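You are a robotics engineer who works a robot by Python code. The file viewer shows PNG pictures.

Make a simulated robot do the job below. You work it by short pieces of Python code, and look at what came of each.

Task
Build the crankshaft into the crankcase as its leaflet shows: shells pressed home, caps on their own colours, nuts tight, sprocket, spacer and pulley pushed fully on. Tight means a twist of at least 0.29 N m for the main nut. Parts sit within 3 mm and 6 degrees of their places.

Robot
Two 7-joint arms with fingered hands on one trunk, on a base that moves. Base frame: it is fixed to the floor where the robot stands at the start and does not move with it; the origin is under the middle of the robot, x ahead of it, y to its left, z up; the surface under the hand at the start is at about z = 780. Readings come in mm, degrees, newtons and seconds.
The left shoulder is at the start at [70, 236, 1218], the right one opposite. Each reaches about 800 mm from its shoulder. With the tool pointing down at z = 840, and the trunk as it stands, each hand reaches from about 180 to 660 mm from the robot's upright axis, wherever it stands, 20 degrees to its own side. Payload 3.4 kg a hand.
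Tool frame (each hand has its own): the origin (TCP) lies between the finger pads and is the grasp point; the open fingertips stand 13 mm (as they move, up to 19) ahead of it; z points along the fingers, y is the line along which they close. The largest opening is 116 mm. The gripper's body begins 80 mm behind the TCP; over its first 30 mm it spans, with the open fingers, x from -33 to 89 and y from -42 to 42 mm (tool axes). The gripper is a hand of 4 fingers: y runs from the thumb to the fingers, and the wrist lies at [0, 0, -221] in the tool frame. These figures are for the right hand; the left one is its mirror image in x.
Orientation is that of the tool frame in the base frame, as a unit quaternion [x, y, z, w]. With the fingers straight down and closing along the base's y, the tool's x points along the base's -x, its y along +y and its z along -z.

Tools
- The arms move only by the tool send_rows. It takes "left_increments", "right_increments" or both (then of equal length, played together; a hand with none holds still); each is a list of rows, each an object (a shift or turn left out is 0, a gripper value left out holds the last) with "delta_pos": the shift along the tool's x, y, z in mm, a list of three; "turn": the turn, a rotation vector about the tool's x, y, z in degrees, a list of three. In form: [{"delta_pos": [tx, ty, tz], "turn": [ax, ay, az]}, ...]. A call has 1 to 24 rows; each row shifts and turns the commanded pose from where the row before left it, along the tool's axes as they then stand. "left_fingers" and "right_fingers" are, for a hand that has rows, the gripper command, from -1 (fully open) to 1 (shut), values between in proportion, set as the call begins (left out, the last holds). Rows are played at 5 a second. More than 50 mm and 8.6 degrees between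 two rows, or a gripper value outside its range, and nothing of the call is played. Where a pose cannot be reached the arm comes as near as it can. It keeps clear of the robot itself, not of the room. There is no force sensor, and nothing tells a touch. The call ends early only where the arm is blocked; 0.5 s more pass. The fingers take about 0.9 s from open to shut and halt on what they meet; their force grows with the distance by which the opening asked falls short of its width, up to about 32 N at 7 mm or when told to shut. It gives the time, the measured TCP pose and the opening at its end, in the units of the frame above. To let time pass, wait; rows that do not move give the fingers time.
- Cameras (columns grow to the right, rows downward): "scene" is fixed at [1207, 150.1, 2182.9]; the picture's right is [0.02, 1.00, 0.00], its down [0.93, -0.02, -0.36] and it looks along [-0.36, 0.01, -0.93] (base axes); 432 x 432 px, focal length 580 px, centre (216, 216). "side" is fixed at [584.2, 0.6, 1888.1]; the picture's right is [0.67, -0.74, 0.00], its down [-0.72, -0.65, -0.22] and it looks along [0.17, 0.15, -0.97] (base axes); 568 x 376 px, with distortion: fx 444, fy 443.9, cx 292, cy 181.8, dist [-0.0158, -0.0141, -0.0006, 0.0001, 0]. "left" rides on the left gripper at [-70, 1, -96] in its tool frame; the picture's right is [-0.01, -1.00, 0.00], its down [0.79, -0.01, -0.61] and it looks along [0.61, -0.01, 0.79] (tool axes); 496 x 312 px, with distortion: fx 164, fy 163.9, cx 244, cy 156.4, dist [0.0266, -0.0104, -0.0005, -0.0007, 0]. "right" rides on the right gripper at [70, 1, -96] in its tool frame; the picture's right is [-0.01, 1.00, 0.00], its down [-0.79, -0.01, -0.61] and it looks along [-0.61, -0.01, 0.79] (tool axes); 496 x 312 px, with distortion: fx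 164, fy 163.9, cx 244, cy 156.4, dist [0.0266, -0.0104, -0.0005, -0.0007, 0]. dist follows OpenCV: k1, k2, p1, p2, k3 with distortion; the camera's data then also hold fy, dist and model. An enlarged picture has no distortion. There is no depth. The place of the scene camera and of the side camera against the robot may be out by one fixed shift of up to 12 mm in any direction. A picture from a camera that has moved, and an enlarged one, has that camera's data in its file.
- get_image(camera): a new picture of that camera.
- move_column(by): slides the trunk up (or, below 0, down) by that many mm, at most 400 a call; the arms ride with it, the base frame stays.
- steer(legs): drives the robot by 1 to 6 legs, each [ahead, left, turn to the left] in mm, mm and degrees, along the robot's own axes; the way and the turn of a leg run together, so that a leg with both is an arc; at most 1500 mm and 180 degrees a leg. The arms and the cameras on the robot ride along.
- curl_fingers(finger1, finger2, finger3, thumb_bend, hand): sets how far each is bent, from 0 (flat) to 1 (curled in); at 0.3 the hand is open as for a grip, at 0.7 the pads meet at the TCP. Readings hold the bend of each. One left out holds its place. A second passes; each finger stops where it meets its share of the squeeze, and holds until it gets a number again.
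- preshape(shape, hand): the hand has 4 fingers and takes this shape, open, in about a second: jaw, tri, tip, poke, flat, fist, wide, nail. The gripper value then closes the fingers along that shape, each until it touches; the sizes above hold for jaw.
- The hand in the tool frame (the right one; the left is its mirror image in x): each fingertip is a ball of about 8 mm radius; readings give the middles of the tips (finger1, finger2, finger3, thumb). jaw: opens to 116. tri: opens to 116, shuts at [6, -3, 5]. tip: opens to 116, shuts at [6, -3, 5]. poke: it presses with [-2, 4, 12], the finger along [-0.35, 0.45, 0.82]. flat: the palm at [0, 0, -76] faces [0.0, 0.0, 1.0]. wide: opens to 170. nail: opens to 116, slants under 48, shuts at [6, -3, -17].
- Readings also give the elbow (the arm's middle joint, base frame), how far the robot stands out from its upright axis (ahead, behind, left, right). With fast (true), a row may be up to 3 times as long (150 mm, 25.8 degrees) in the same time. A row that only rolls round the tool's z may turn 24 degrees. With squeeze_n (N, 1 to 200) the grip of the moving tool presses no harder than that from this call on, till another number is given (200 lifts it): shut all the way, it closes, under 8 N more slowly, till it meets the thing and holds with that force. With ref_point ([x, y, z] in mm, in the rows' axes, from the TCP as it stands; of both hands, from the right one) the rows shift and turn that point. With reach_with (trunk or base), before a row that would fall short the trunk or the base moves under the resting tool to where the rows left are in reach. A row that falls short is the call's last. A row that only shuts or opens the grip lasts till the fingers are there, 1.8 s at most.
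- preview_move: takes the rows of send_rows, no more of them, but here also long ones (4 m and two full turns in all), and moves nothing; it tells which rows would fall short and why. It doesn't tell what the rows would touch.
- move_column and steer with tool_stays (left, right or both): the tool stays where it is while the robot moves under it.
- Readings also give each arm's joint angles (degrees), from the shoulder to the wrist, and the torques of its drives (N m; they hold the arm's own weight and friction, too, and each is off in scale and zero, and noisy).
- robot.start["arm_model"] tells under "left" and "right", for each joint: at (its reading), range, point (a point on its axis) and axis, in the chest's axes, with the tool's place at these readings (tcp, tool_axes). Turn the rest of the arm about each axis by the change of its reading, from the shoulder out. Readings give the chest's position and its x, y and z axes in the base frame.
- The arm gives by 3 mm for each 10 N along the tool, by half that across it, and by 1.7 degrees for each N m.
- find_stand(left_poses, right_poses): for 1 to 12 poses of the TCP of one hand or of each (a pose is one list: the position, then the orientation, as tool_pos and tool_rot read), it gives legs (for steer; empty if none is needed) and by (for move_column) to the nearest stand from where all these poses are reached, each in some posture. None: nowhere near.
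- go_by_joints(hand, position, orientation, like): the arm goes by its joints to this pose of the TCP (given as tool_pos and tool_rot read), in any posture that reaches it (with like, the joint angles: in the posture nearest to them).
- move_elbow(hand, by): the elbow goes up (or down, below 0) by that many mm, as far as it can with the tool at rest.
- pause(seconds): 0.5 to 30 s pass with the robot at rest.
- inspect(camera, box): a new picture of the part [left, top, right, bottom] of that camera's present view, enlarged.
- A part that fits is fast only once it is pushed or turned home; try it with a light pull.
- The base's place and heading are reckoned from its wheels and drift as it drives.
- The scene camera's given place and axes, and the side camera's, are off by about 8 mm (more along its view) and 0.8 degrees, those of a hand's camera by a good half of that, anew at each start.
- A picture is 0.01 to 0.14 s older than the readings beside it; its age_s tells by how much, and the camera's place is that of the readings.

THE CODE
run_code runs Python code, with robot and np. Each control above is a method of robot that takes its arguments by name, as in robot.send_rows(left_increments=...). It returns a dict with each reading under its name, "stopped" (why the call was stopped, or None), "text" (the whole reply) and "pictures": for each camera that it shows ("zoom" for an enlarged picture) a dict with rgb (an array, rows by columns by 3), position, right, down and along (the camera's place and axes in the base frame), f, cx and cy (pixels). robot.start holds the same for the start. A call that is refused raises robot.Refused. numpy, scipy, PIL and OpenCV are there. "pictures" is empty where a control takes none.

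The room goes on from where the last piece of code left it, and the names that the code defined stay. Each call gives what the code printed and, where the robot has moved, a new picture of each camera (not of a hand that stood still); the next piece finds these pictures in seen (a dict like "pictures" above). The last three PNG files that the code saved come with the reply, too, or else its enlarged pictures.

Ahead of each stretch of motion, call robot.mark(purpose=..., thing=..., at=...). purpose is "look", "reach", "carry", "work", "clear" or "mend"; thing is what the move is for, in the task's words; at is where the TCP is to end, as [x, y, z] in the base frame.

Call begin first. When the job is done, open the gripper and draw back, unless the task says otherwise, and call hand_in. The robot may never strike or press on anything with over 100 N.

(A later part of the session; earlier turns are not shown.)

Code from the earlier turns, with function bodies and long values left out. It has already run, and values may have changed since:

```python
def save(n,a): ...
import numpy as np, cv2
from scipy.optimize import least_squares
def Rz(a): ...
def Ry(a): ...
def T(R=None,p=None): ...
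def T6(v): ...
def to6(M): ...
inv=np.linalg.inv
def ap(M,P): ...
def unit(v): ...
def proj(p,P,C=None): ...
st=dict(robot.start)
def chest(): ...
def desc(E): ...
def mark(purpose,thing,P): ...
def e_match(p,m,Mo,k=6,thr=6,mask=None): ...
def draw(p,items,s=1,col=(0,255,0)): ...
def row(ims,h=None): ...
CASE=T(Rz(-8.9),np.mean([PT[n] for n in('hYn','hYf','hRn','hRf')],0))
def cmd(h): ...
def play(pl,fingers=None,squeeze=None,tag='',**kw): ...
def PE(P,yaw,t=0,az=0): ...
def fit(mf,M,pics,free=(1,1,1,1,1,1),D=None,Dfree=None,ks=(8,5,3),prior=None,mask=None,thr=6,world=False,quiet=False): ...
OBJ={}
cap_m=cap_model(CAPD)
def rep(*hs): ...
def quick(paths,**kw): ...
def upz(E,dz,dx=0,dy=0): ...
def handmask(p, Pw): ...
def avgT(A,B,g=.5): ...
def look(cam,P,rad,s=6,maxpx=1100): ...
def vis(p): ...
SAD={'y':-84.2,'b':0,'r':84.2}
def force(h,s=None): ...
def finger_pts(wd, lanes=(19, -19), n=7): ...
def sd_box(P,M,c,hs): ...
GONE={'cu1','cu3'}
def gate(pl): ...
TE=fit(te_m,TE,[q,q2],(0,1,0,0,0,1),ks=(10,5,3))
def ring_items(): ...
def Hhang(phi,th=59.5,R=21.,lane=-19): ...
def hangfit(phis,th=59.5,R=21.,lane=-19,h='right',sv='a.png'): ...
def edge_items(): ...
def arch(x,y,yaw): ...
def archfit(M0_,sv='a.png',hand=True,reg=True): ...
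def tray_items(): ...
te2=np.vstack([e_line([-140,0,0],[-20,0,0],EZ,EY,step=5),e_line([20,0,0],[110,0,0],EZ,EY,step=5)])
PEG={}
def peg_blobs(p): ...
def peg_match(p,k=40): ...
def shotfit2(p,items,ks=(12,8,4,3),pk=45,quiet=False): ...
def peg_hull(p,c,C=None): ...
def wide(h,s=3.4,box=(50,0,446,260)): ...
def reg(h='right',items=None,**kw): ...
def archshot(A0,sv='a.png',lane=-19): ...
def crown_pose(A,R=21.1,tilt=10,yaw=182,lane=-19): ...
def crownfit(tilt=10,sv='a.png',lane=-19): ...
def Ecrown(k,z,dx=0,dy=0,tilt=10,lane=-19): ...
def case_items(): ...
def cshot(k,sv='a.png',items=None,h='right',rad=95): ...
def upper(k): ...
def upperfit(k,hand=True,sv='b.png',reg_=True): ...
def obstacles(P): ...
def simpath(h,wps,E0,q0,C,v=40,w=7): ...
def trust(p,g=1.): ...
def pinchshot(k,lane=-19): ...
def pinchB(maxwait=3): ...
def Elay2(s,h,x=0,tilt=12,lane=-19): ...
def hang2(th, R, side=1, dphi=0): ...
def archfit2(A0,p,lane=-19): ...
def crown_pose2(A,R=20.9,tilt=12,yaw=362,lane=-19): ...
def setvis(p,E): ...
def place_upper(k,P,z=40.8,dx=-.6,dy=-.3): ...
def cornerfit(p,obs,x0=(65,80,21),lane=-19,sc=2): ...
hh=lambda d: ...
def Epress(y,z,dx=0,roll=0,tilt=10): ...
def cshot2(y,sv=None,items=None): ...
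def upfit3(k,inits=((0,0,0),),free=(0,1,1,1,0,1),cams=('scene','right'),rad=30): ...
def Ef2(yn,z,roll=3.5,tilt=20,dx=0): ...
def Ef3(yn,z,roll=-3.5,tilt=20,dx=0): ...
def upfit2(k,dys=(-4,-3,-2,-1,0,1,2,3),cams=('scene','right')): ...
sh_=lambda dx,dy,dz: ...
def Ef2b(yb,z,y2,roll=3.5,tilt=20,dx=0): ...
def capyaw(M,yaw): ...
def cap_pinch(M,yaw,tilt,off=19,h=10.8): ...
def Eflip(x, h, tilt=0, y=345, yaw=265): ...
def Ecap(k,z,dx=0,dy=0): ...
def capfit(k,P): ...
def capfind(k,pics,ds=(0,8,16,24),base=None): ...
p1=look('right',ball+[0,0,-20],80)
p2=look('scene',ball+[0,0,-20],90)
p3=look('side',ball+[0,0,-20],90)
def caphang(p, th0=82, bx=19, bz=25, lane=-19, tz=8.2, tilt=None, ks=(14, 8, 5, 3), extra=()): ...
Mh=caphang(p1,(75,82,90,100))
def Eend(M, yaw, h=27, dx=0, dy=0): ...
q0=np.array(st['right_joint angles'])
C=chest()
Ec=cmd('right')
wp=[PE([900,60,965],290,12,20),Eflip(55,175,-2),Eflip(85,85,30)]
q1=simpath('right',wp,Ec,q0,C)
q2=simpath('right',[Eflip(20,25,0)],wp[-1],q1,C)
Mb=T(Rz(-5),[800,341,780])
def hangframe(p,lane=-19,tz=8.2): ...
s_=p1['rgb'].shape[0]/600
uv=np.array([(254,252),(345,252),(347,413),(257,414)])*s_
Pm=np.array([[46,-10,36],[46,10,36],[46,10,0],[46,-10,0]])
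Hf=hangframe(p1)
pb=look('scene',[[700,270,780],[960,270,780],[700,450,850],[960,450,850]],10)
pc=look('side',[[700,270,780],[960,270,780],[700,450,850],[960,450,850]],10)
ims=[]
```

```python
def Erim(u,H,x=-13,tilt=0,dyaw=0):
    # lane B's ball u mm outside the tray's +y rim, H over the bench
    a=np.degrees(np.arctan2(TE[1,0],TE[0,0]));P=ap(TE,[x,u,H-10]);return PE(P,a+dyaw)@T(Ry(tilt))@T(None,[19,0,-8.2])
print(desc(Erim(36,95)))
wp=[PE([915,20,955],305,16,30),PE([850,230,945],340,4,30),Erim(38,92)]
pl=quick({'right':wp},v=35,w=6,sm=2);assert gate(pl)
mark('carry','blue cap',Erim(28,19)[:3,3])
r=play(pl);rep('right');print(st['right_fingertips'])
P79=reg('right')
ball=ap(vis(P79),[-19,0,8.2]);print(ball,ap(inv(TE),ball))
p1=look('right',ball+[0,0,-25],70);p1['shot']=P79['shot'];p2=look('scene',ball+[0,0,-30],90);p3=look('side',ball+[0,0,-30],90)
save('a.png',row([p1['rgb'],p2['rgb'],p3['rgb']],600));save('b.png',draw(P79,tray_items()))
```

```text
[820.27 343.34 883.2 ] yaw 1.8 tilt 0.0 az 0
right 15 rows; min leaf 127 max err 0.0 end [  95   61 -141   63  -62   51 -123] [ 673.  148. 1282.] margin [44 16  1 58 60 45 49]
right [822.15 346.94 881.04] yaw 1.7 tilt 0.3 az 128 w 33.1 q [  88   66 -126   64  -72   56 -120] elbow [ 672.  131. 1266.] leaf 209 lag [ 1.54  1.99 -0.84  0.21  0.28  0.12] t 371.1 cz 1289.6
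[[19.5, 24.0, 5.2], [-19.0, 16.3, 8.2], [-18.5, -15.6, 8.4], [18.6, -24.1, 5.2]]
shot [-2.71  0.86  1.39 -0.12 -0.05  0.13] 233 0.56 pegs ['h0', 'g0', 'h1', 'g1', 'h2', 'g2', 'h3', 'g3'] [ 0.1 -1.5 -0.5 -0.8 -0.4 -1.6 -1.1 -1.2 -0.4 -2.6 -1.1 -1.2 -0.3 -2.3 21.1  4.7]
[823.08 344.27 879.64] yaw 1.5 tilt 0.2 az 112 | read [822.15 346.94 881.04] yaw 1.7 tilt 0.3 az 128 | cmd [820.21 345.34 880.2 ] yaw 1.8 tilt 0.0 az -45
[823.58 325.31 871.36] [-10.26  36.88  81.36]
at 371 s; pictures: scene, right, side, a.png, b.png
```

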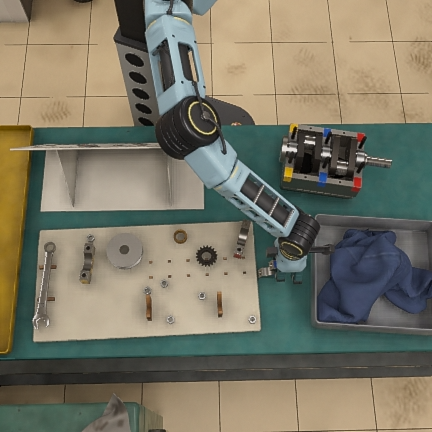

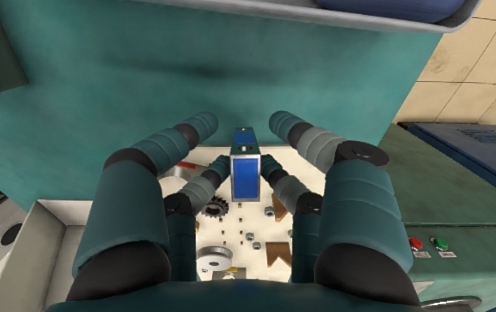

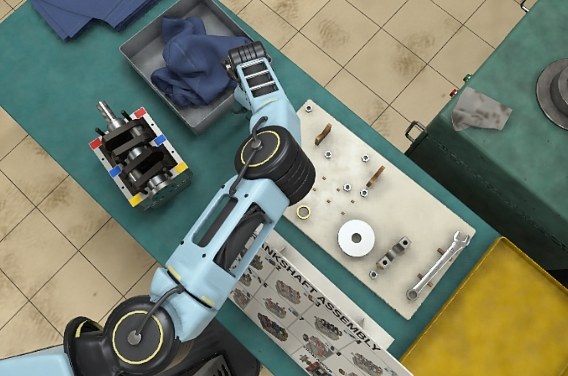

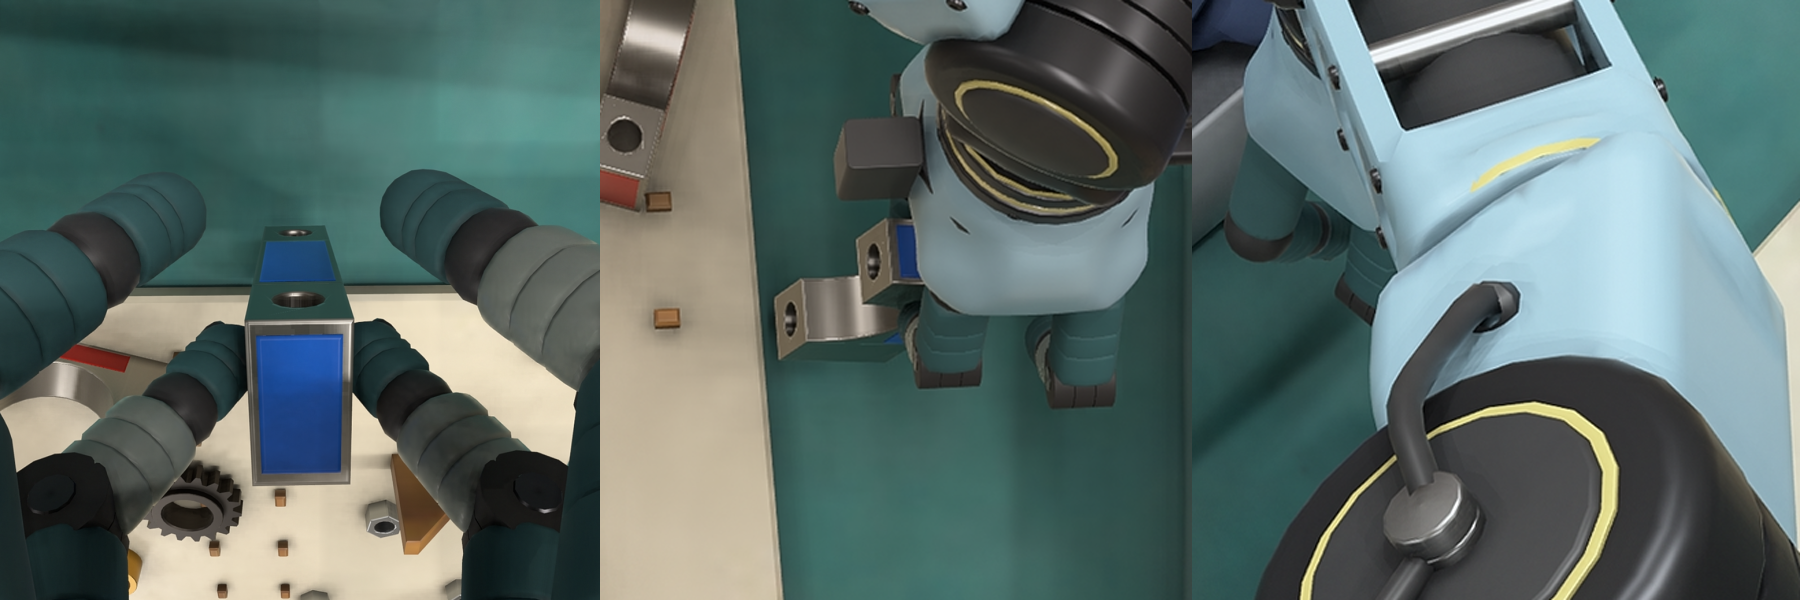

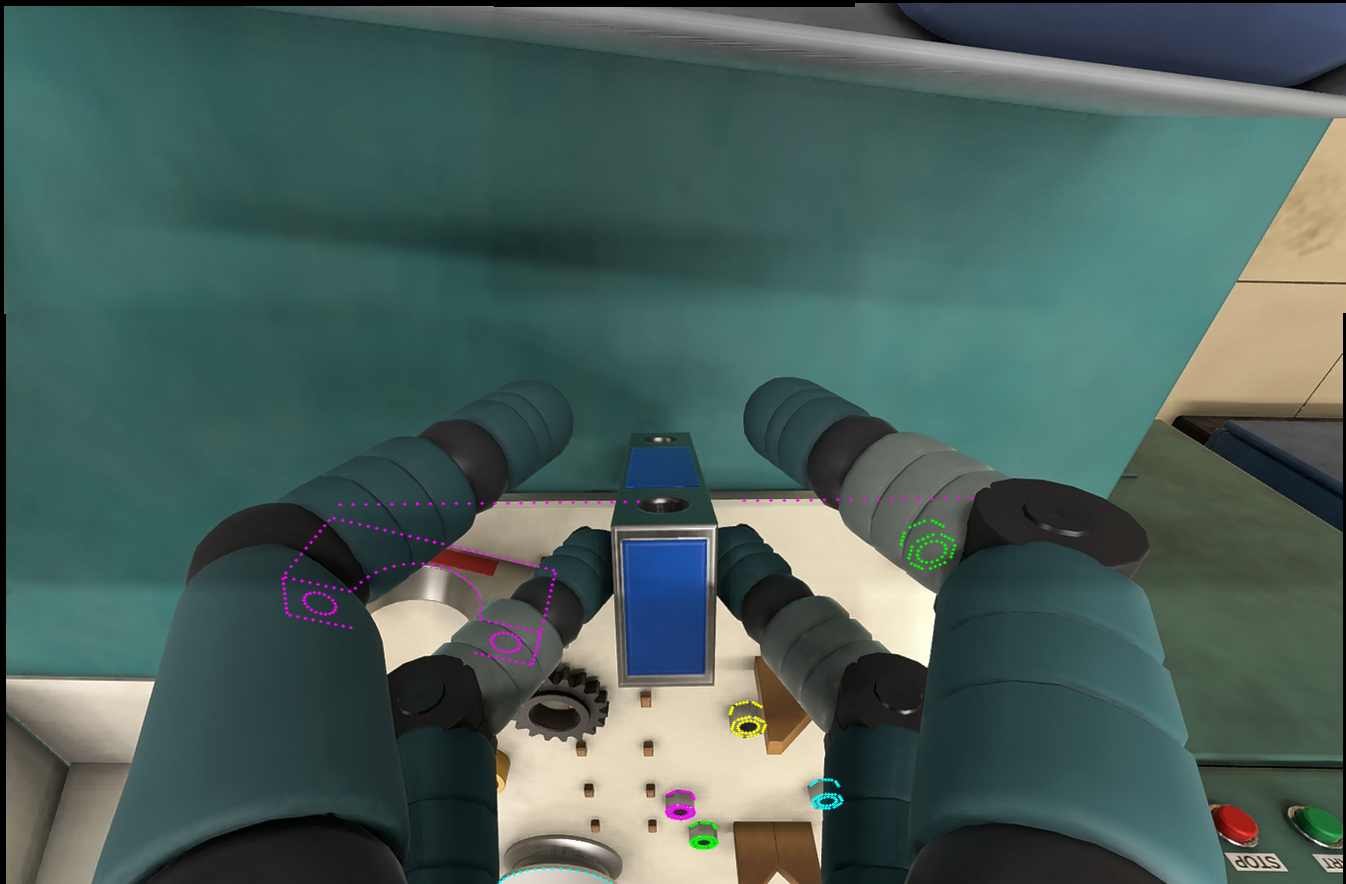

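```python
def caphang2(p,extra,ths=(76,81,86,91),bxs=(22,26),bzs=(18,21,24)):
    Hf=hangframe(p);res=[];ps=[p]+list(extra)
    for th in ths:
        for bx in bxs:
            for bz in bzs:
                M=Hf@T(Ry(th))@T(None,[-bx,0,-bz]);res.append((sum(len(e_match(q,cap_m,M,5,6,handmask)[0]) for q in ps),M))
    res.sort(key=lambda x:-x[0]);out=[]
    for n,M in res[:6]:
        M=fit(cap_m,M,ps,(1,1,1,1,1,1),ks=(10,6,3),prior=[4,1,4,2,10,2],quiet=True,mask=handmask)
        out.append((sum(len(e_match(q,cap_m,M,1.5,6,handmask)[0]) for q in ps),M))
    n,M=max(out,key=lambda x:x[0]);Rr=Hf[:3,:3].T@M[:3,:3]
    print([o[0] for o in out],'angle %.1f'%(np.degrees(np.arctan2(Rr[0,2],Rr[2,2]))%360),'ball in cap',ap(inv(M),Hf[:3,3]).round(1));return M
Mh=caphang2(p1,[p2])
print(ap(inv(TE)@Mh,[[-46,0,0],[-46,0,36]]).round(1))
save('a.png',row([draw(p,[(cap_m,Mh)]) for p in(p1,p2)],800))
```

```text
[60, 50, 52, 59, 53, 42] angle 80.2 ball in cap [24.   0.  17.8]
[[-11.4   7.4  15.4]
 [-11.3  42.8   9.3]]
at 371 s; pictures: a.png
```

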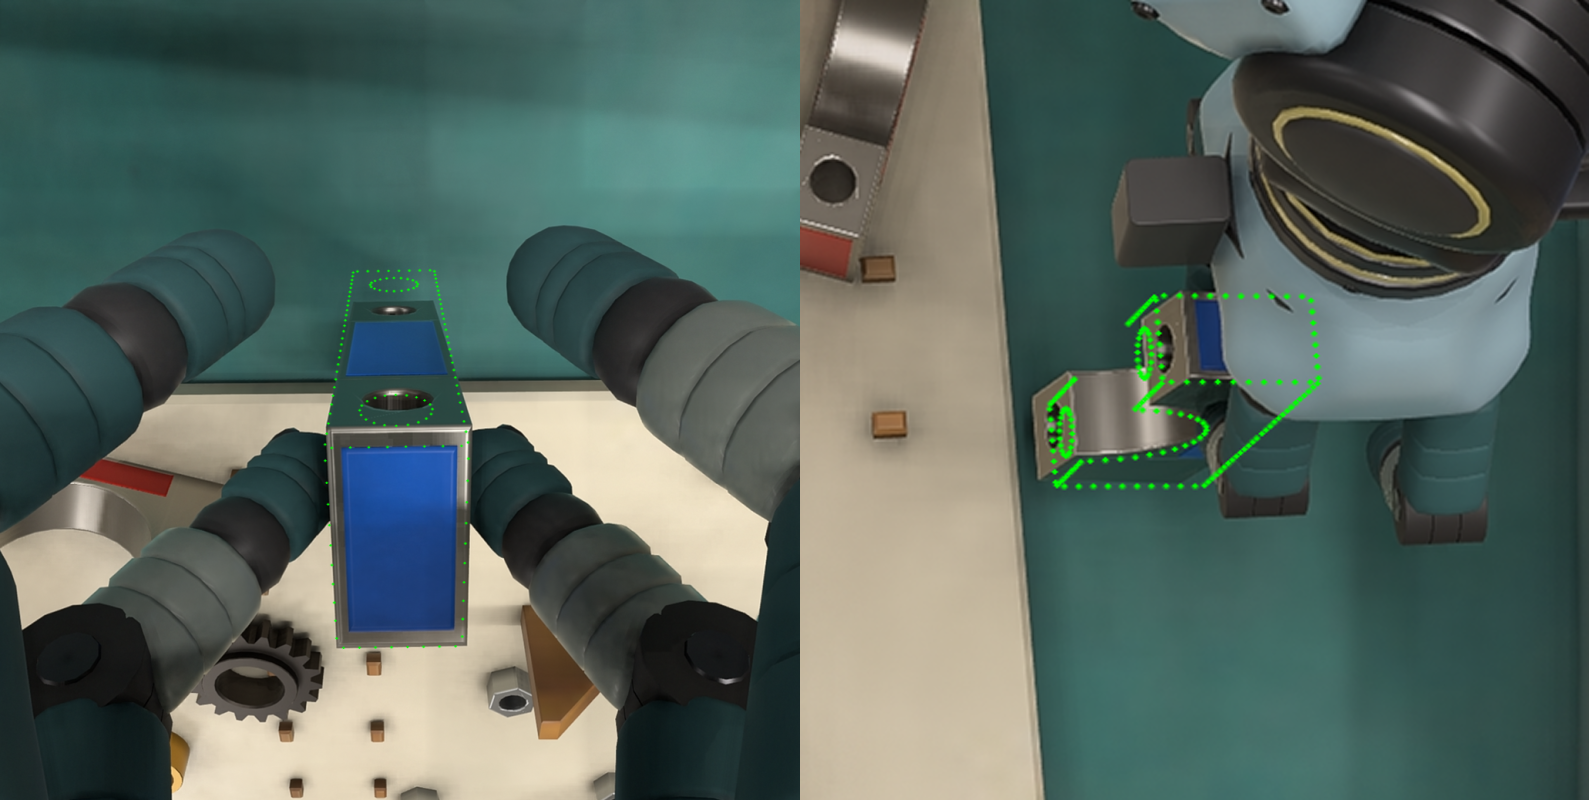

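```python
def pnp(M0,obs,prior=(9,9,9,9,30,9)):
    f=lambda x:np.r_[np.concatenate([(proj(p,ap(M0@T6(x),np.array(Pm,float)))-np.array(uv,float)*p['rgb'].shape[0]/h_).ravel() for p,h_,Pm,uv in obs]),x/np.array(prior)]
    s=least_squares(f,np.zeros(6));print('res',np.abs(s.fun).max().round(1));return M0@T6(s.x)
Mh=pnp(Mh,[(p1,800,[[-46,-10,36],[-46,10,36],[46,-10,36],[46,10,36],[46,-10,0],[46,10,0]],[(355,302),(435,302),(329,428),(470,428),(337,646),(467,645)])])
def hangrep(M,p):
    Hf=hangframe(p);Rr=Hf[:3,:3].T@M[:3,:3];print('angle %.1f'%(np.degrees(np.arctan2(Rr[0,2],Rr[2,2]))%360),'ball in cap',ap(inv(M),Hf[:3,3]).round(1),'foot',ap(inv(TE)@M,[[-46,0,0],[-46,0,36]]).round(1).tolist())
hangrep(Mh,p1)
Mh=fit(cap_m,Mh,[p1,p2],ks=(6,4,3),prior=[2,1,2,2,2,2],mask=handmask);hangrep(Mh,p1)
save('a.png',row([draw(p,[(cap_m,Mh)]) for p in(p1,p2)],800))
```

```text
res 2.4
angle 73.8 ball in cap [24.1 -0.4 18.4] foot [[-11.2, -0.4, 19.2], [-11.1, 34.2, 9.1]]
  fit [ 0.87  0.11  0.27  0.4  -0.15  0.05] sd [0.28 0.45 0.24 0.36 0.39 0.54] n [20, 31] med [0.16, 1.44]
angle 73.7 ball in cap [23.3 -0.4 18.1] foot [[-11.1, 0.0, 19.9], [-11.2, 34.6, 9.8]]
at 371 s; pictures: a.png
```

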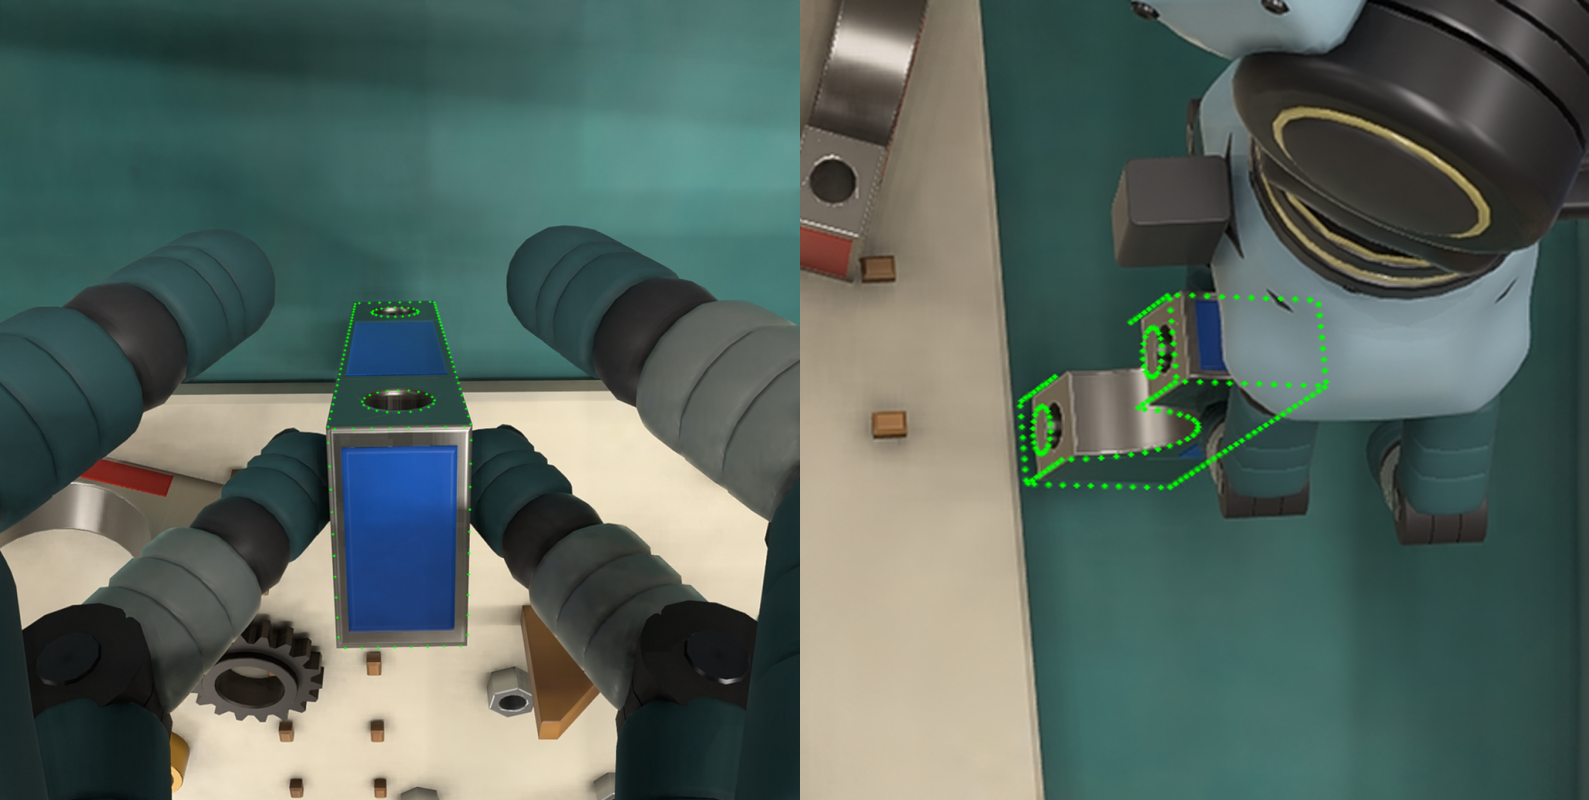

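```python
trust(P79,.7)
xr=-11
wp=[Erim(33,80,xr,12),Erim(27,72.5,xr,16),Erim(17,72,xr,16),Erim(1,74,xr,16),Erim(-15,71.5,xr,16),Erim(-23,68.5,xr,16)]
pl=quick({'right':wp},v=8,w=4,sm=1.2);assert gate(pl)
r=play(pl);rep('right');print(st['right_fingertips'],force('right').round(1))
P80=reg('right')
ball=ap(vis(P80),[-19,0,8.2]);print(ap(inv(TE),ball))
p1=look('right',ball+[0,15,-25],70);p1['shot']=P80['shot'];p2=look('scene',ball+[0,15,-30],90)
save('a.png',row([p1['rgb'],p2['rgb']],800))
```

```text
right 12 rows; min leaf 191 max err 0.0 end [  82   85 -123   76  -64   38 -136] [ 673.   40. 1266.] margin [83 62 22 62 92 61 36]
right [824.41 284.34 867.13] yaw 1.9 tilt 15.8 az 91 w 33.1 q [  82   85 -122   77  -66   39 -135] elbow [ 673.   39. 1264.] leaf 192 lag [ 4.31  0.3  -4.5  -0.18 -0.18 -0.12] t 374.1 cz 1288.8
[[19.5, 24.0, 5.2], [-19.0, 16.3, 8.2], [-18.8, -14.9, 7.0], [18.6, -24.1, 5.2]] [ 0.4  1.4  6.9  0.1  0.2 -0. ]
shot [-1.65 -0.08  0.13 -0.1   0.03  0.04] 182 0.4 pegs ['h2', 'g2', 'h3', 'g5'] [ 0.2 -2.3  0.1 -1.2  0.2 -0.7 -0.5 -3.3]
[824.38 282.79 866.55] yaw 1.8 tilt 15.9 az 91 | read [824.41 284.34 867.13] yaw 1.9 tilt 15.8 az 91 | cmd [824.21 281.43 861.62] yaw 1.8 tilt 16.0 az 92
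[-10.72 -21.68  63.47]
at 374 s; pictures: scene, right, side, a.png
```

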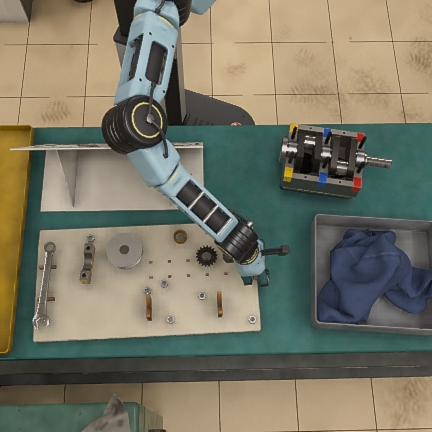

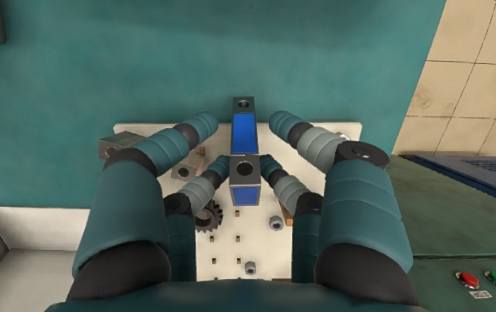

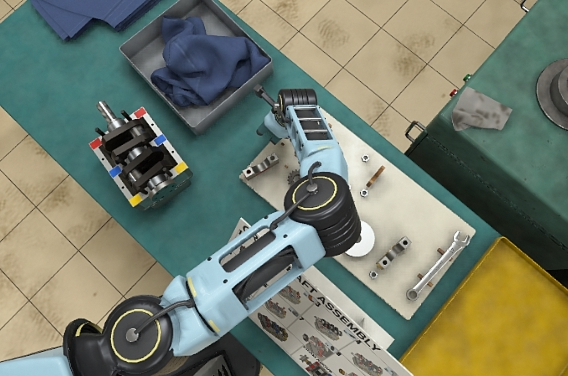

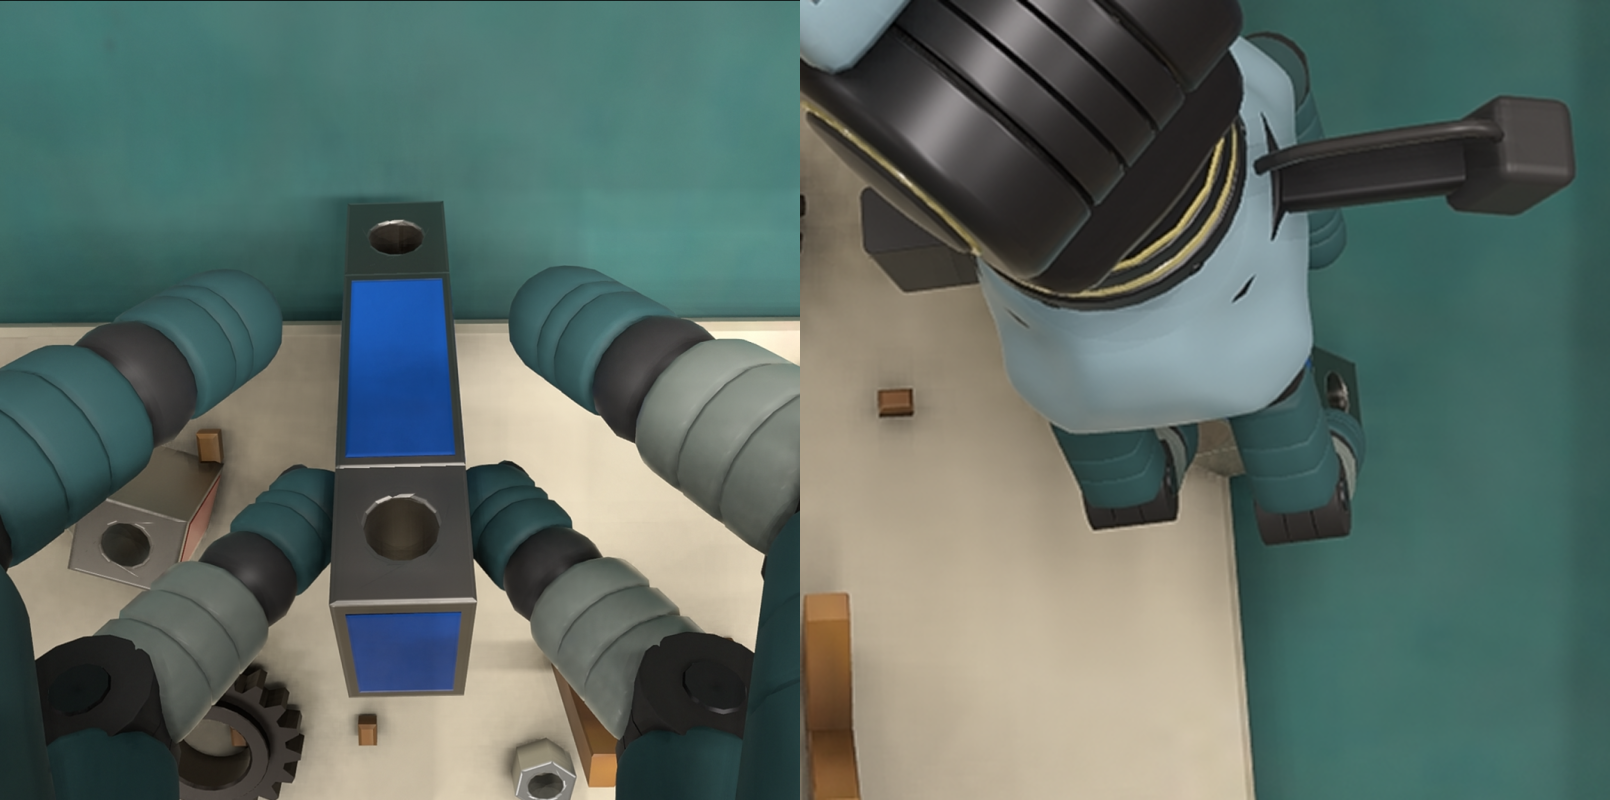

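```python
M_=hangframe(p1)@T(Ry(120))@T(None,[-24,0,-18])
Mh=pnp(M_,[(p1,800,[[-46,-10,36],[-46,10,36],[46,-10,36],[46,10,36],[46,-10,0],[46,10,0]],[(349,203),(443,202),(330,601),(477,600),(348,697),(465,695)])]);hangrep(Mh,p1)
Mh=fit(cap_m,Mh,[p1],ks=(6,4,3),prior=[2,1,2,2,2,2],mask=handmask);hangrep(Mh,p1)
save('a.png',row([draw(p,[(cap_m,Mh)]) for p in(p1,p2)],700))
```

```text
res 1.6
angle 121.8 ball in cap [18.9 -0.2 16.2] foot [[-11.1, -1.3, -0.3], [-11.4, 29.3, 18.7]]
  fit [ 0.34 -0.12  0.66  0.14 -0.29  0.12] sd [0.1  0.1  0.12 0.14 0.08 0.08] n [91] med [0.4]
angle 121.5 ball in cap [18.7 -0.1 15.5] foot [[-11.3, -1.1, 0.2], [-11.7, 29.6, 19.0]]
at 374 s; pictures: a.png
```

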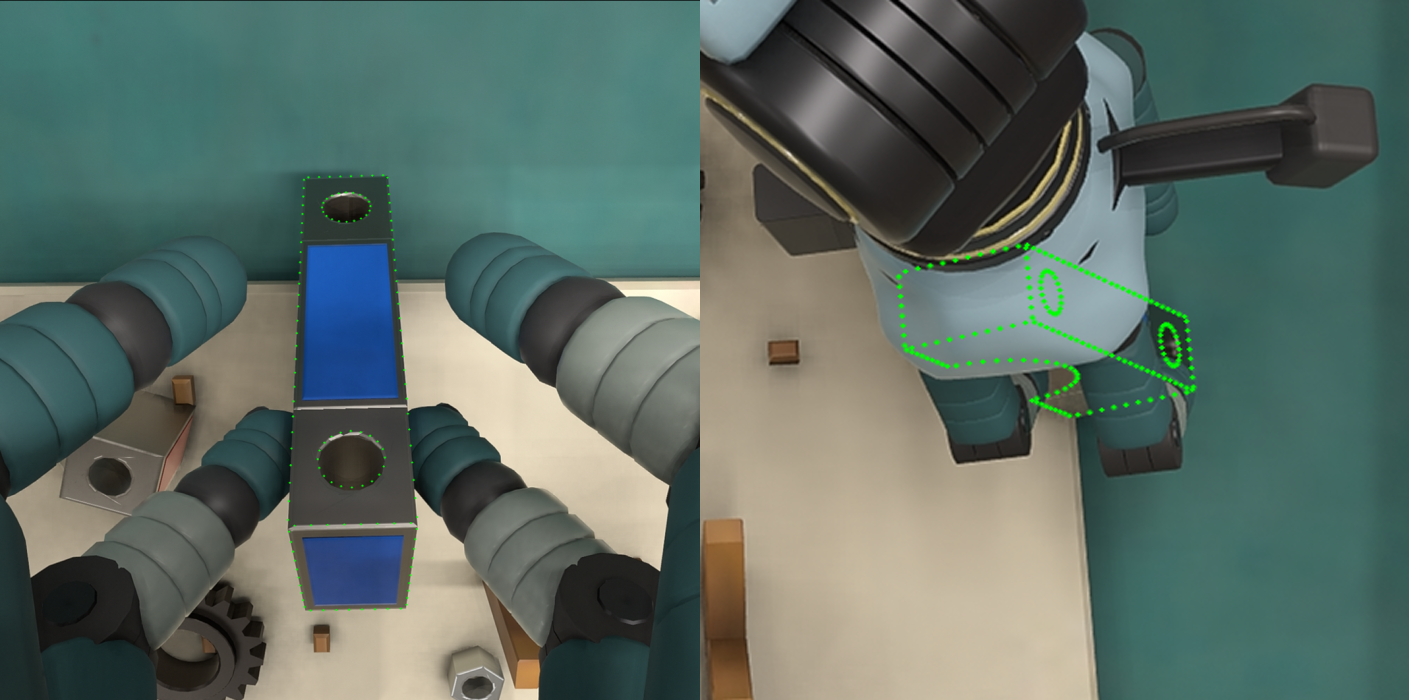

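```python
def arcp(al,R=66.2,u0=-1.1,H0=10): return (u0-R*np.sin(np.radians(al)),H0+R*np.cos(np.radians(al)))
wp=[Erim(-22.5,72.6,xr,16)]+[Erim(*arcp(a),xr,t) for a,t in((24,16),(32,16),(42,15))]
print([np.round(arcp(a),1) for a in(24,32,42)])
pl=quick({'right':wp},v=6,w=4,sm=1.);assert gate(pl)
r=play(pl);rep('right');print(st['right_fingertips'],force('right').round(1))
P81=reg('right')
ball=ap(vis(P81),[-19,0,8.2]);print(ap(inv(TE),ball))
p1=look('right',ball+[0,20,-20],70);p1['shot']=P81['shot'];p2=look('scene',ball+[0,15,-30],90)
save('a.png',row([p1['rgb'],p2['rgb']],800))
```

```text
[array([-28. ,  70.5]), array([-36.2,  66.1]), array([-45.4,  59.2])]
right 7 rows; min leaf 188 max err 0.0 end [  79   86 -123   76  -63   37 -139] [ 670.   32. 1265.] margin [89 61 24 67 99 77 33]
right [823.93 261.27 855.43] yaw 1.9 tilt 15.2 az 92 w 33.1 q [  80   87 -122   77  -65   38 -138] elbow [ 671.   27. 1269.] leaf 190 lag [ 2.83 -0.91 -2.75 -0.    0.23 -0.15] t 375.9 cz 1289.3
[[19.5, 24.0, 5.2], [-19.0, 16.3, 8.2], [-18.8, -14.9, 7.0], [18.6, -24.1, 5.2]] [1.  0.7 2.5 0.1 0.  0. ]
shot [-1.74  0.9  -0.52 -0.07  0.    0.03] 180 0.43 pegs ['h1', 'g1', 'h2', 'g2', 'h3'] [-0.1 -0.6  0.1 -0.5 -0.3 -2.1  0.1 -0.8  0.6 -0.6]
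[824.89 259.48 855.47] yaw 1.9 tilt 15.2 az 91 | read [823.93 261.27 855.43] yaw 1.9 tilt 15.2 az 92 | cmd [824.9  259.27 852.03] yaw 1.8 tilt 15.0 az 92
[-10.95 -45.14  52.56]
at 376 s; pictures: scene, right, side, a.png
```

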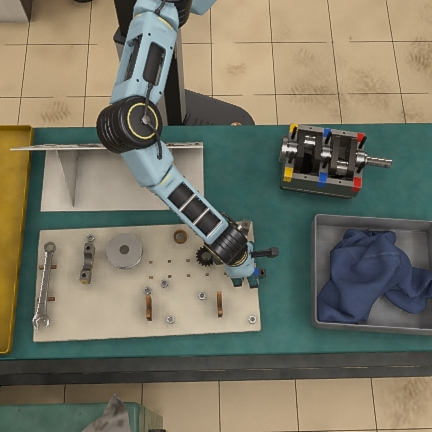

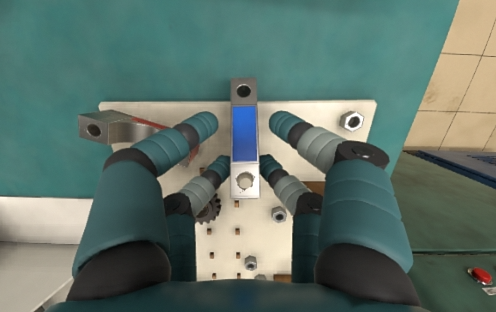

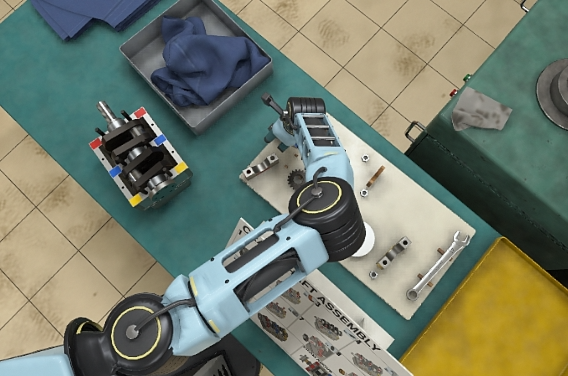

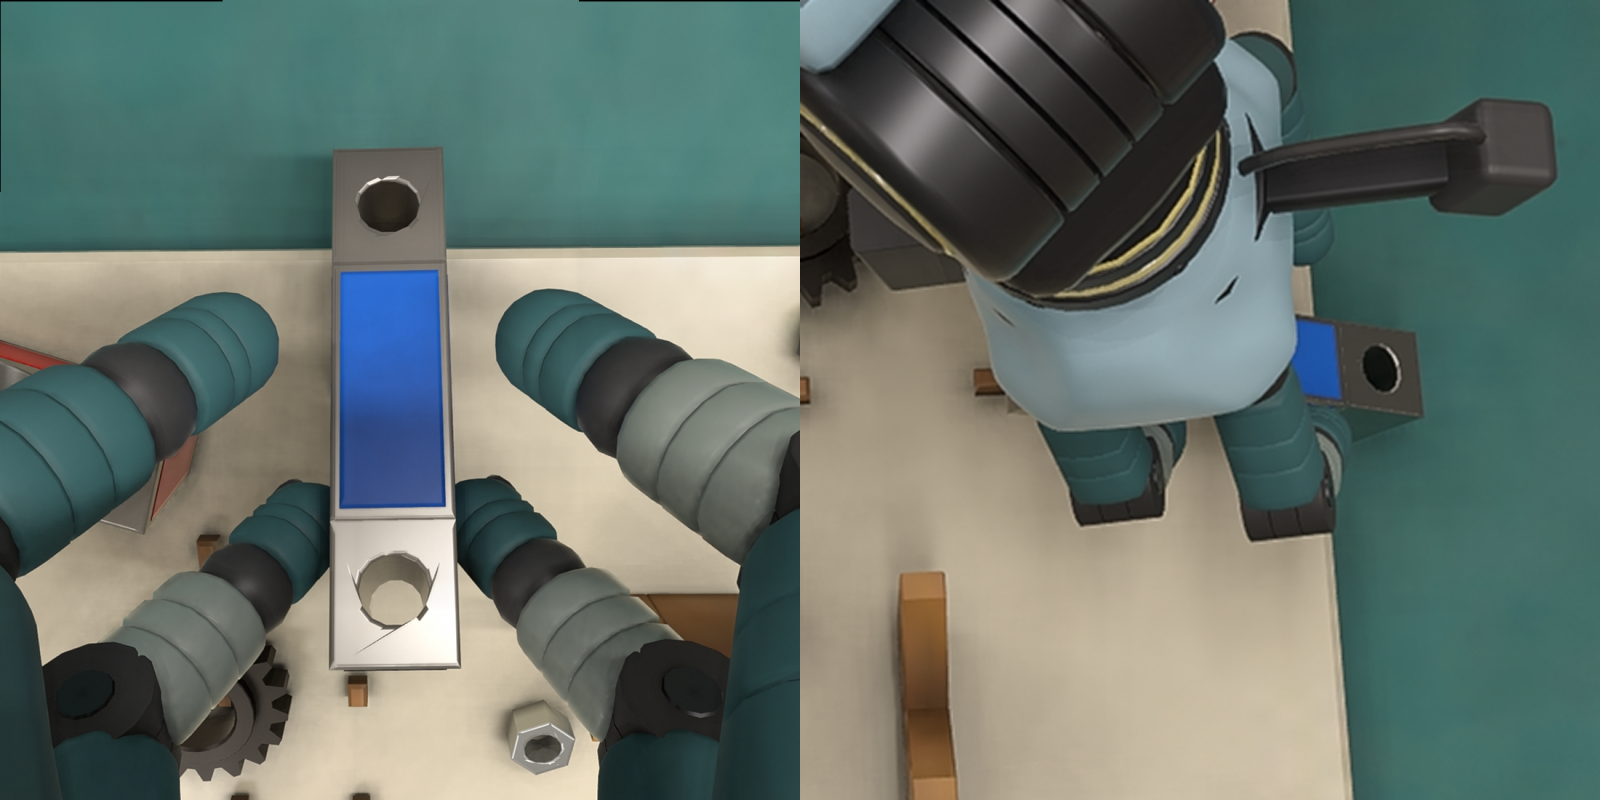

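```python
M_=hangframe(p1)@T(Ry(143))@T(None,[-19,0,-16])
Mh=pnp(M_,[(p1,800,[[-46,-10,36],[-46,10,36],[46,-10,36],[46,10,36]],[(333,149),(443,147),(330,669),(461,668)])]);hangrep(Mh,p1)
Mh=fit(cap_m,Mh,[p1],ks=(6,4,3),prior=[2,1,2,2,2,2],mask=handmask);hangrep(Mh,p1)
save('a.png',row([draw(p,[(cap_m,Mh)]) for p in(p1,p2)],700));print({k:np.round(v,0) for k,v in PEG.items()})
```

```text
res 0.5
angle 144.7 ball in cap [20.7 -0.2 17.7] foot [[-11.5, -0.9, -0.4], [-11.4, 19.9, 29.0]]
  fit [ 1.22  0.12  1.36  0.32 -1.86 -0.08] sd [0.24 0.71 0.27 1.15 0.32 0.06] n [81] med [0.61]
angle 142.8 ball in cap [20.  -0.2 15.7] foot [[-11.3, -2.0, 0.2], [-11.4, 19.8, 28.9]]
{'h0': array([821.,  28.]), 'g0': array([782.,  27.]), 'h1': array([820.,  74.]), 'g1': array([781.,  73.]), 'h2': array([818., 120.]), 'g2': array([779., 119.]), 'h3': array([817., 166.]), 'g3': array([778., 165.]), 'h4': array([816., 212.]), 'g4': array([777., 211.]), 'h5': array([814., 258.]), 'g5': array([775., 257.])}
at 376 s; pictures: a.png
```

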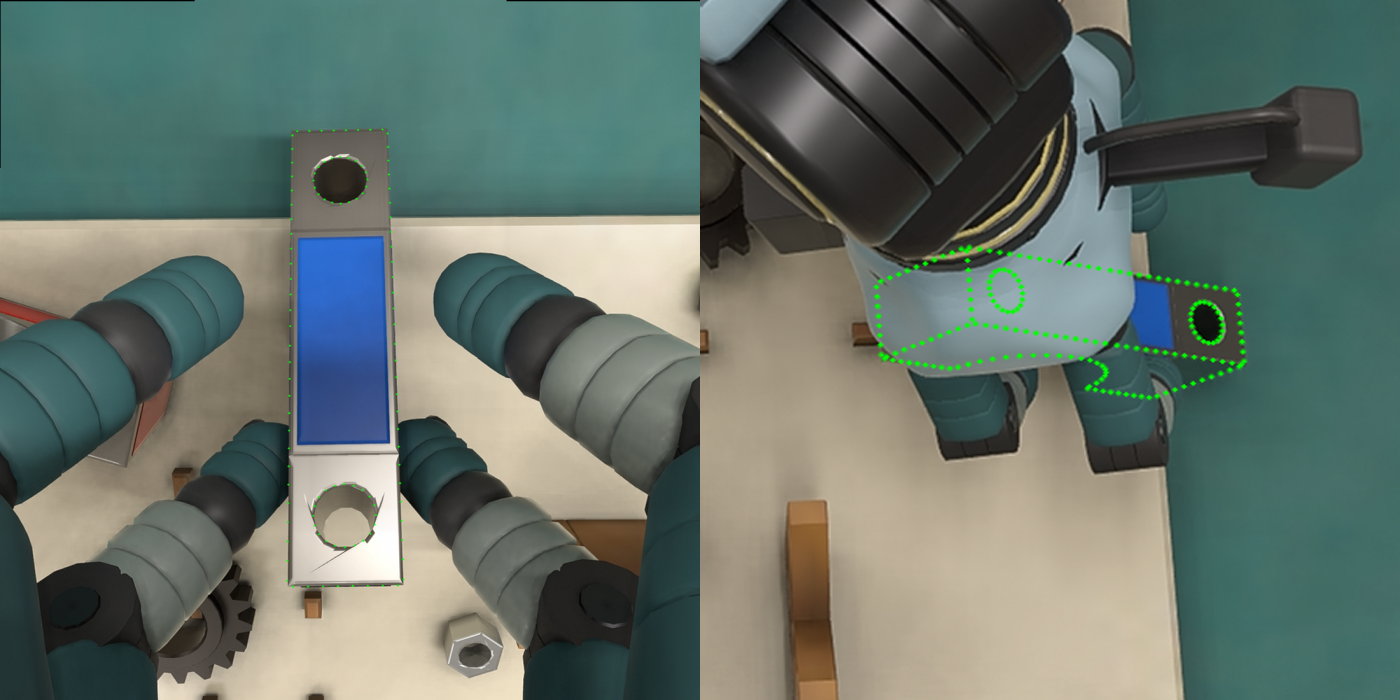

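```python
wp=[Erim(-53.5,53.5,xr,13),Erim(-56,46,xr,11),Erim(-35,38,xr,8),Erim(0,32,xr,4),Erim(32,25,xr,1),Erim(35,16.5,xr,0)]
pl=quick({'right':wp},v=11,w=4,sm=1.2);assert gate(pl)
r=play(pl);rep('right');print(st['right_fingertips'],force('right').round(1))
P82=reg('right')
ball=ap(vis(P82),[-19,0,8.2]);print(ap(inv(TE),ball))
p1=look('right',ball+[0,20,0],70);p1['shot']=P82['shot'];p2=look('scene',ball+[0,15,0],90)
M_=hangframe(p1)@T(Ry(180))@T(None,[-20,0,-16])
save('a.png',row([draw(p1,[(cap_m,M_)]),p2['rgb']],800))
```

```text
right 13 rows; min leaf 165 max err 0.0 end [  71   54 -123   46  -60   49 -129] [ 658.  170. 1216.] margin [91 62 22 44 98 66 34]
right [821.04 343.97 806.65] yaw 1.9 tilt 0.1 az 11 w 33.1 q [  71   56 -121   49  -64   49 -128] elbow [ 658.  166. 1219.] leaf 166 lag [ 1.61 -1.21 -1.95 -0.14  0.02 -0.12] t 378.9 cz 1288.5
[[19.5, 24.0, 5.2], [-19.0, 16.3, 8.2], [-18.8, -14.9, 7.0], [18.6, -24.1, 5.2]] [ 0.6  0.1  1.2  0.  -0.  -0. ]
shot [ 0.28  0.45  0.16 -0.04 -0.23  0.03] 54 0.33 pegs ['h2', 'h3', 'g3', 'h4', 'h5'] [ 4.1 63.1 -0.3 -3.5 -6.5 21.   0.2 -2.6  0.4 -0.7]
[821.48 344.27 806.49] yaw 1.9 tilt 0.3 az -49 | read [821.04 343.97 806.65] yaw 1.9 tilt 0.1 az 11 | cmd [822.3 342.4 804.7] yaw 1.8 tilt 0.0 az 146
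[-11.71  36.86   8.36]
at 379 s; pictures: scene, right, side, a.png
```

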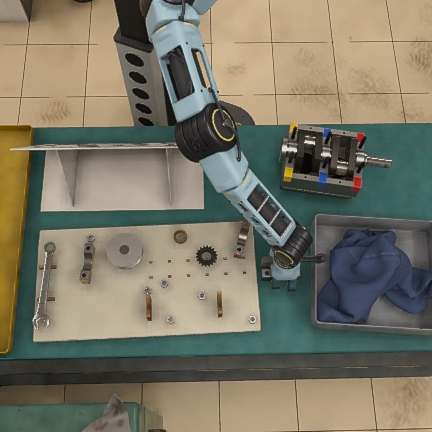

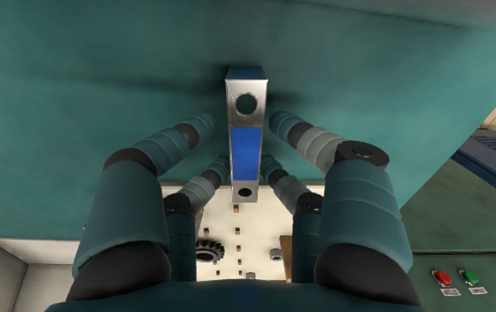

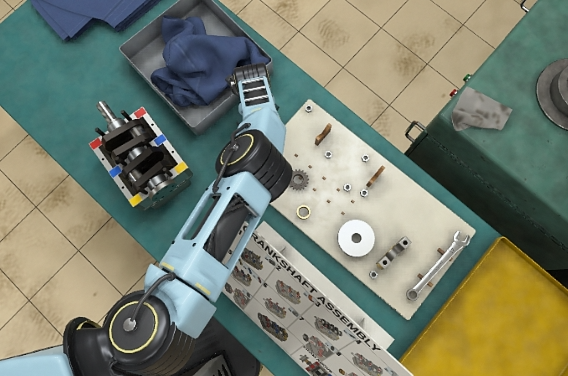

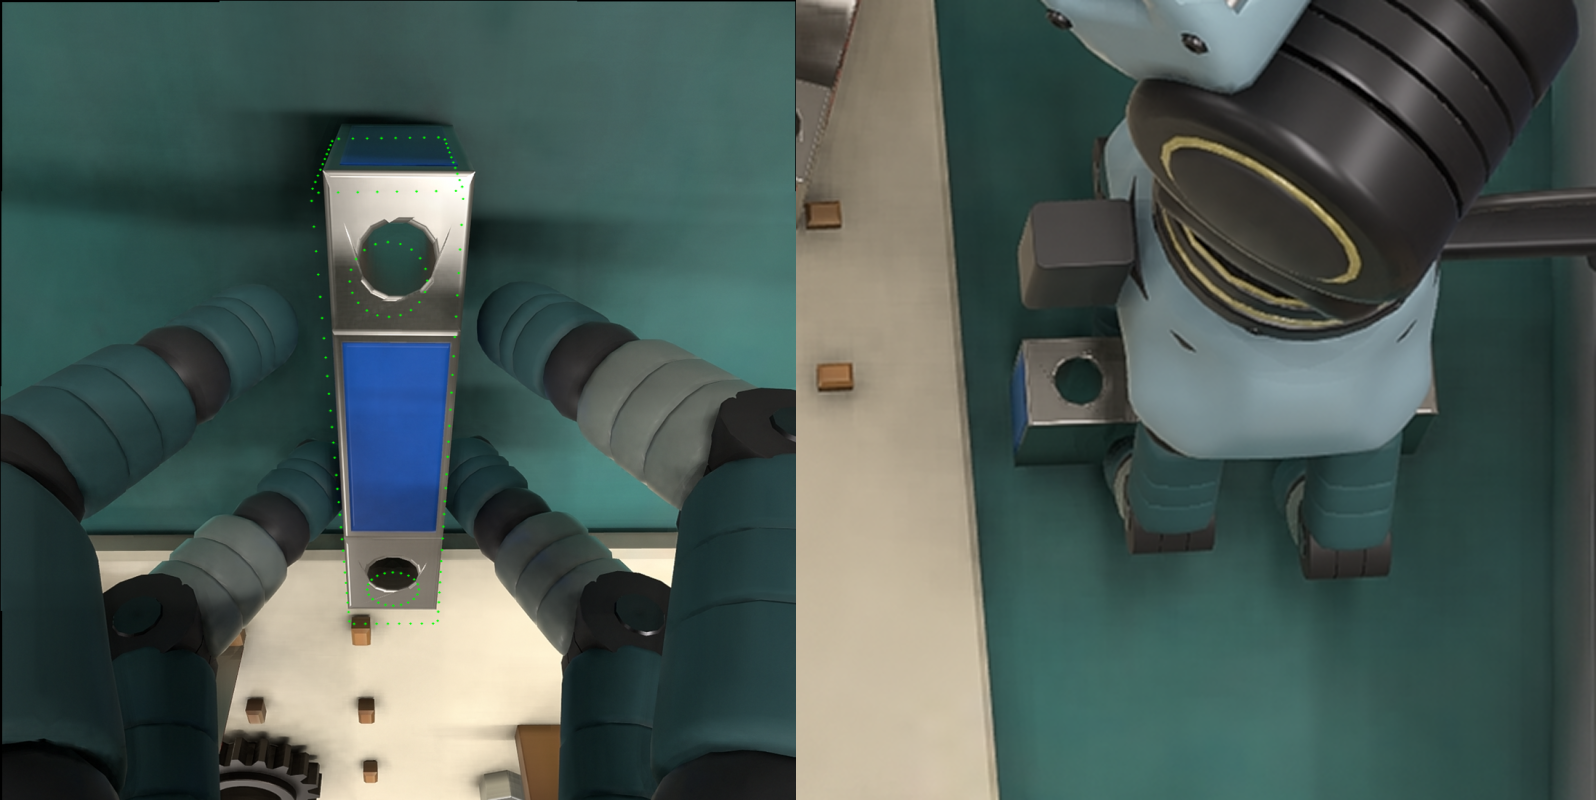

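```python
Mh=pnp(M_,[(p1,800,[[-46,-10,36],[-46,10,36],[46,-10,36],[46,10,36],[-46,-10,0],[-46,10,0]],[(324,171),(475,172),(348,608),(437,609),(342,125),(452,126)])]);hangrep(Mh,p1)
Mh=fit(cap_m,Mh,[p1],ks=(6,4,3),prior=[2,1,2,2,2,2],mask=handmask);hangrep(Mh,p1)
def level(M,z): return T(Rz(np.degrees(np.arctan2(M[1,0],M[0,0]))),[M[0,3],M[1,3],z])
CAPU=level(Mh,780);print(to6(Mh),to6(CAPU))
BIN=T(Rz(-4.7),[820+10,425+120,780])
def clr2(E,wd,cap=None):
    F=finger_pts(wd);P=ap(E,F[:,:3]);d=obstacles(P);d['tray']=sd_box(P,TE,[-15,-270,-5],[140,270,5]);d['bench']=P[:,2]-780;d['bin']=sd_box(P,BIN,[0,0,35],[135,120,35])
    if cap is not None: d['cap']=sd_box(P,cap,[0,0,18],[46,10,18])
    d={k:round(float((v-F[:,3]).min()),1) for k,v in d.items()};return {k:v for k,v in sorted(d.items(),key=lambda x:x[1])[:4]}
Eg=Eend(CAPU,272,28);print(desc(Eg),clr2(Eg,116,CAPU),clr2(Eg,(116,92),CAPU))
Ec=cmd('right');w1=upz(Ec,33);w2=Eend(CAPU,272,52)
for a in np.linspace(0,1,7):
    E=avgT(w1,w2,a) ;print(desc(E),clr2(E,32,CAPU),clr2(E,116,CAPU))
save('a.png',row([draw(p,[(cap_m,CAPU)]) for p in(p1,p2)],600))
```

```text
res 0.6
angle 179.6 ball in cap [21.6 -0.3 18.9] foot [[-10.2, 104.3, -11.0], [-10.2, 104.6, 25.0]]
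  fit [ 0.84  0.03 -0.79  0.06 -0.63  0.14] sd [0.41 0.4  0.39 0.66 0.29 0.06] n [57] med [0.36]
angle 179.0 ball in cap [21.  -0.3 19.4] foot [[-10.3, 103.5, -12.3], [-10.3, 104.1, 23.7]]
[822.11 345.87 778.55  -0.85  -0.75 -89.14] [822.11 345.87 780.     0.     0.   -89.14]
[841.11 346.16 814.  ] yaw 270.9 tilt 0.0 az 0 {'bin': 1.4, 'cap': 10.5, 'tray': 10.7, 'bench': 20.7} {'cap': -0.3, 'bin': 1.4, 'tray': 10.6, 'bench': 20.6}
[822.3 342.4 837.7] yaw 1.8 tilt 0.0 az 146 {'cap': 13.2, 'bench': 42.8, 'tray': 45.1, 'bin': 50.6} {'bench': 44.4, 'tray': 46.9, 'bin': 47.6, 'cap': 49.7}
[825.44 343.03 837.75] yaw 346.6 tilt 0.0 az 139 {'cap': 8.8, 'tray': 41.7, 'bench': 42.9, 'bin': 48.5} {'tray': 38.0, 'cap': 40.7, 'bin': 44.4, 'bench': 44.5}
[828.57 343.65 837.8 ] yaw 331.5 tilt 0.0 az 132 {'cap': 6.9, 'tray': 39.7, 'bin': 39.7, 'bench': 42.9} {'cap': 27.6, 'bin': 28.5, 'tray': 34.8, 'bench': 44.5}
[831.71 344.28 837.85] yaw 316.3 tilt 0.0 az 125 {'cap': 7.0, 'bin': 33.0, 'tray': 39.2, 'bench': 43.0} {'bin': 15.3, 'cap': 16.8, 'tray': 34.6, 'bench': 44.6}
[834.84 344.9  837.9 ] yaw 301.2 tilt 0.0 az 119 {'cap': 7.0, 'bin': 28.9, 'tray': 39.9, 'bench': 43.0} {'bin': 5.8, 'cap': 17.4, 'tray': 34.6, 'n5': 44.2}
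[837.98 345.53 837.95] yaw 286.0 tilt 0.0 az 115 {'cap': 7.1, 'bin': 27.6, 'tray': 41.9, 'bench': 43.1} {'bin': 1.1, 'cap': 14.7, 'tray': 34.7, 'bench': 44.7}
[841.11 346.16 838.  ] yaw 270.9 tilt 0.0 az 165 {'cap': 7.1, 'bin': 29.1, 'bench': 43.1, 'tray': 45.1} {'bin': 1.4, 'cap': 17.9, 'tray': 34.7, 'bench': 44.7}
at 379 s; pictures: a.png
```

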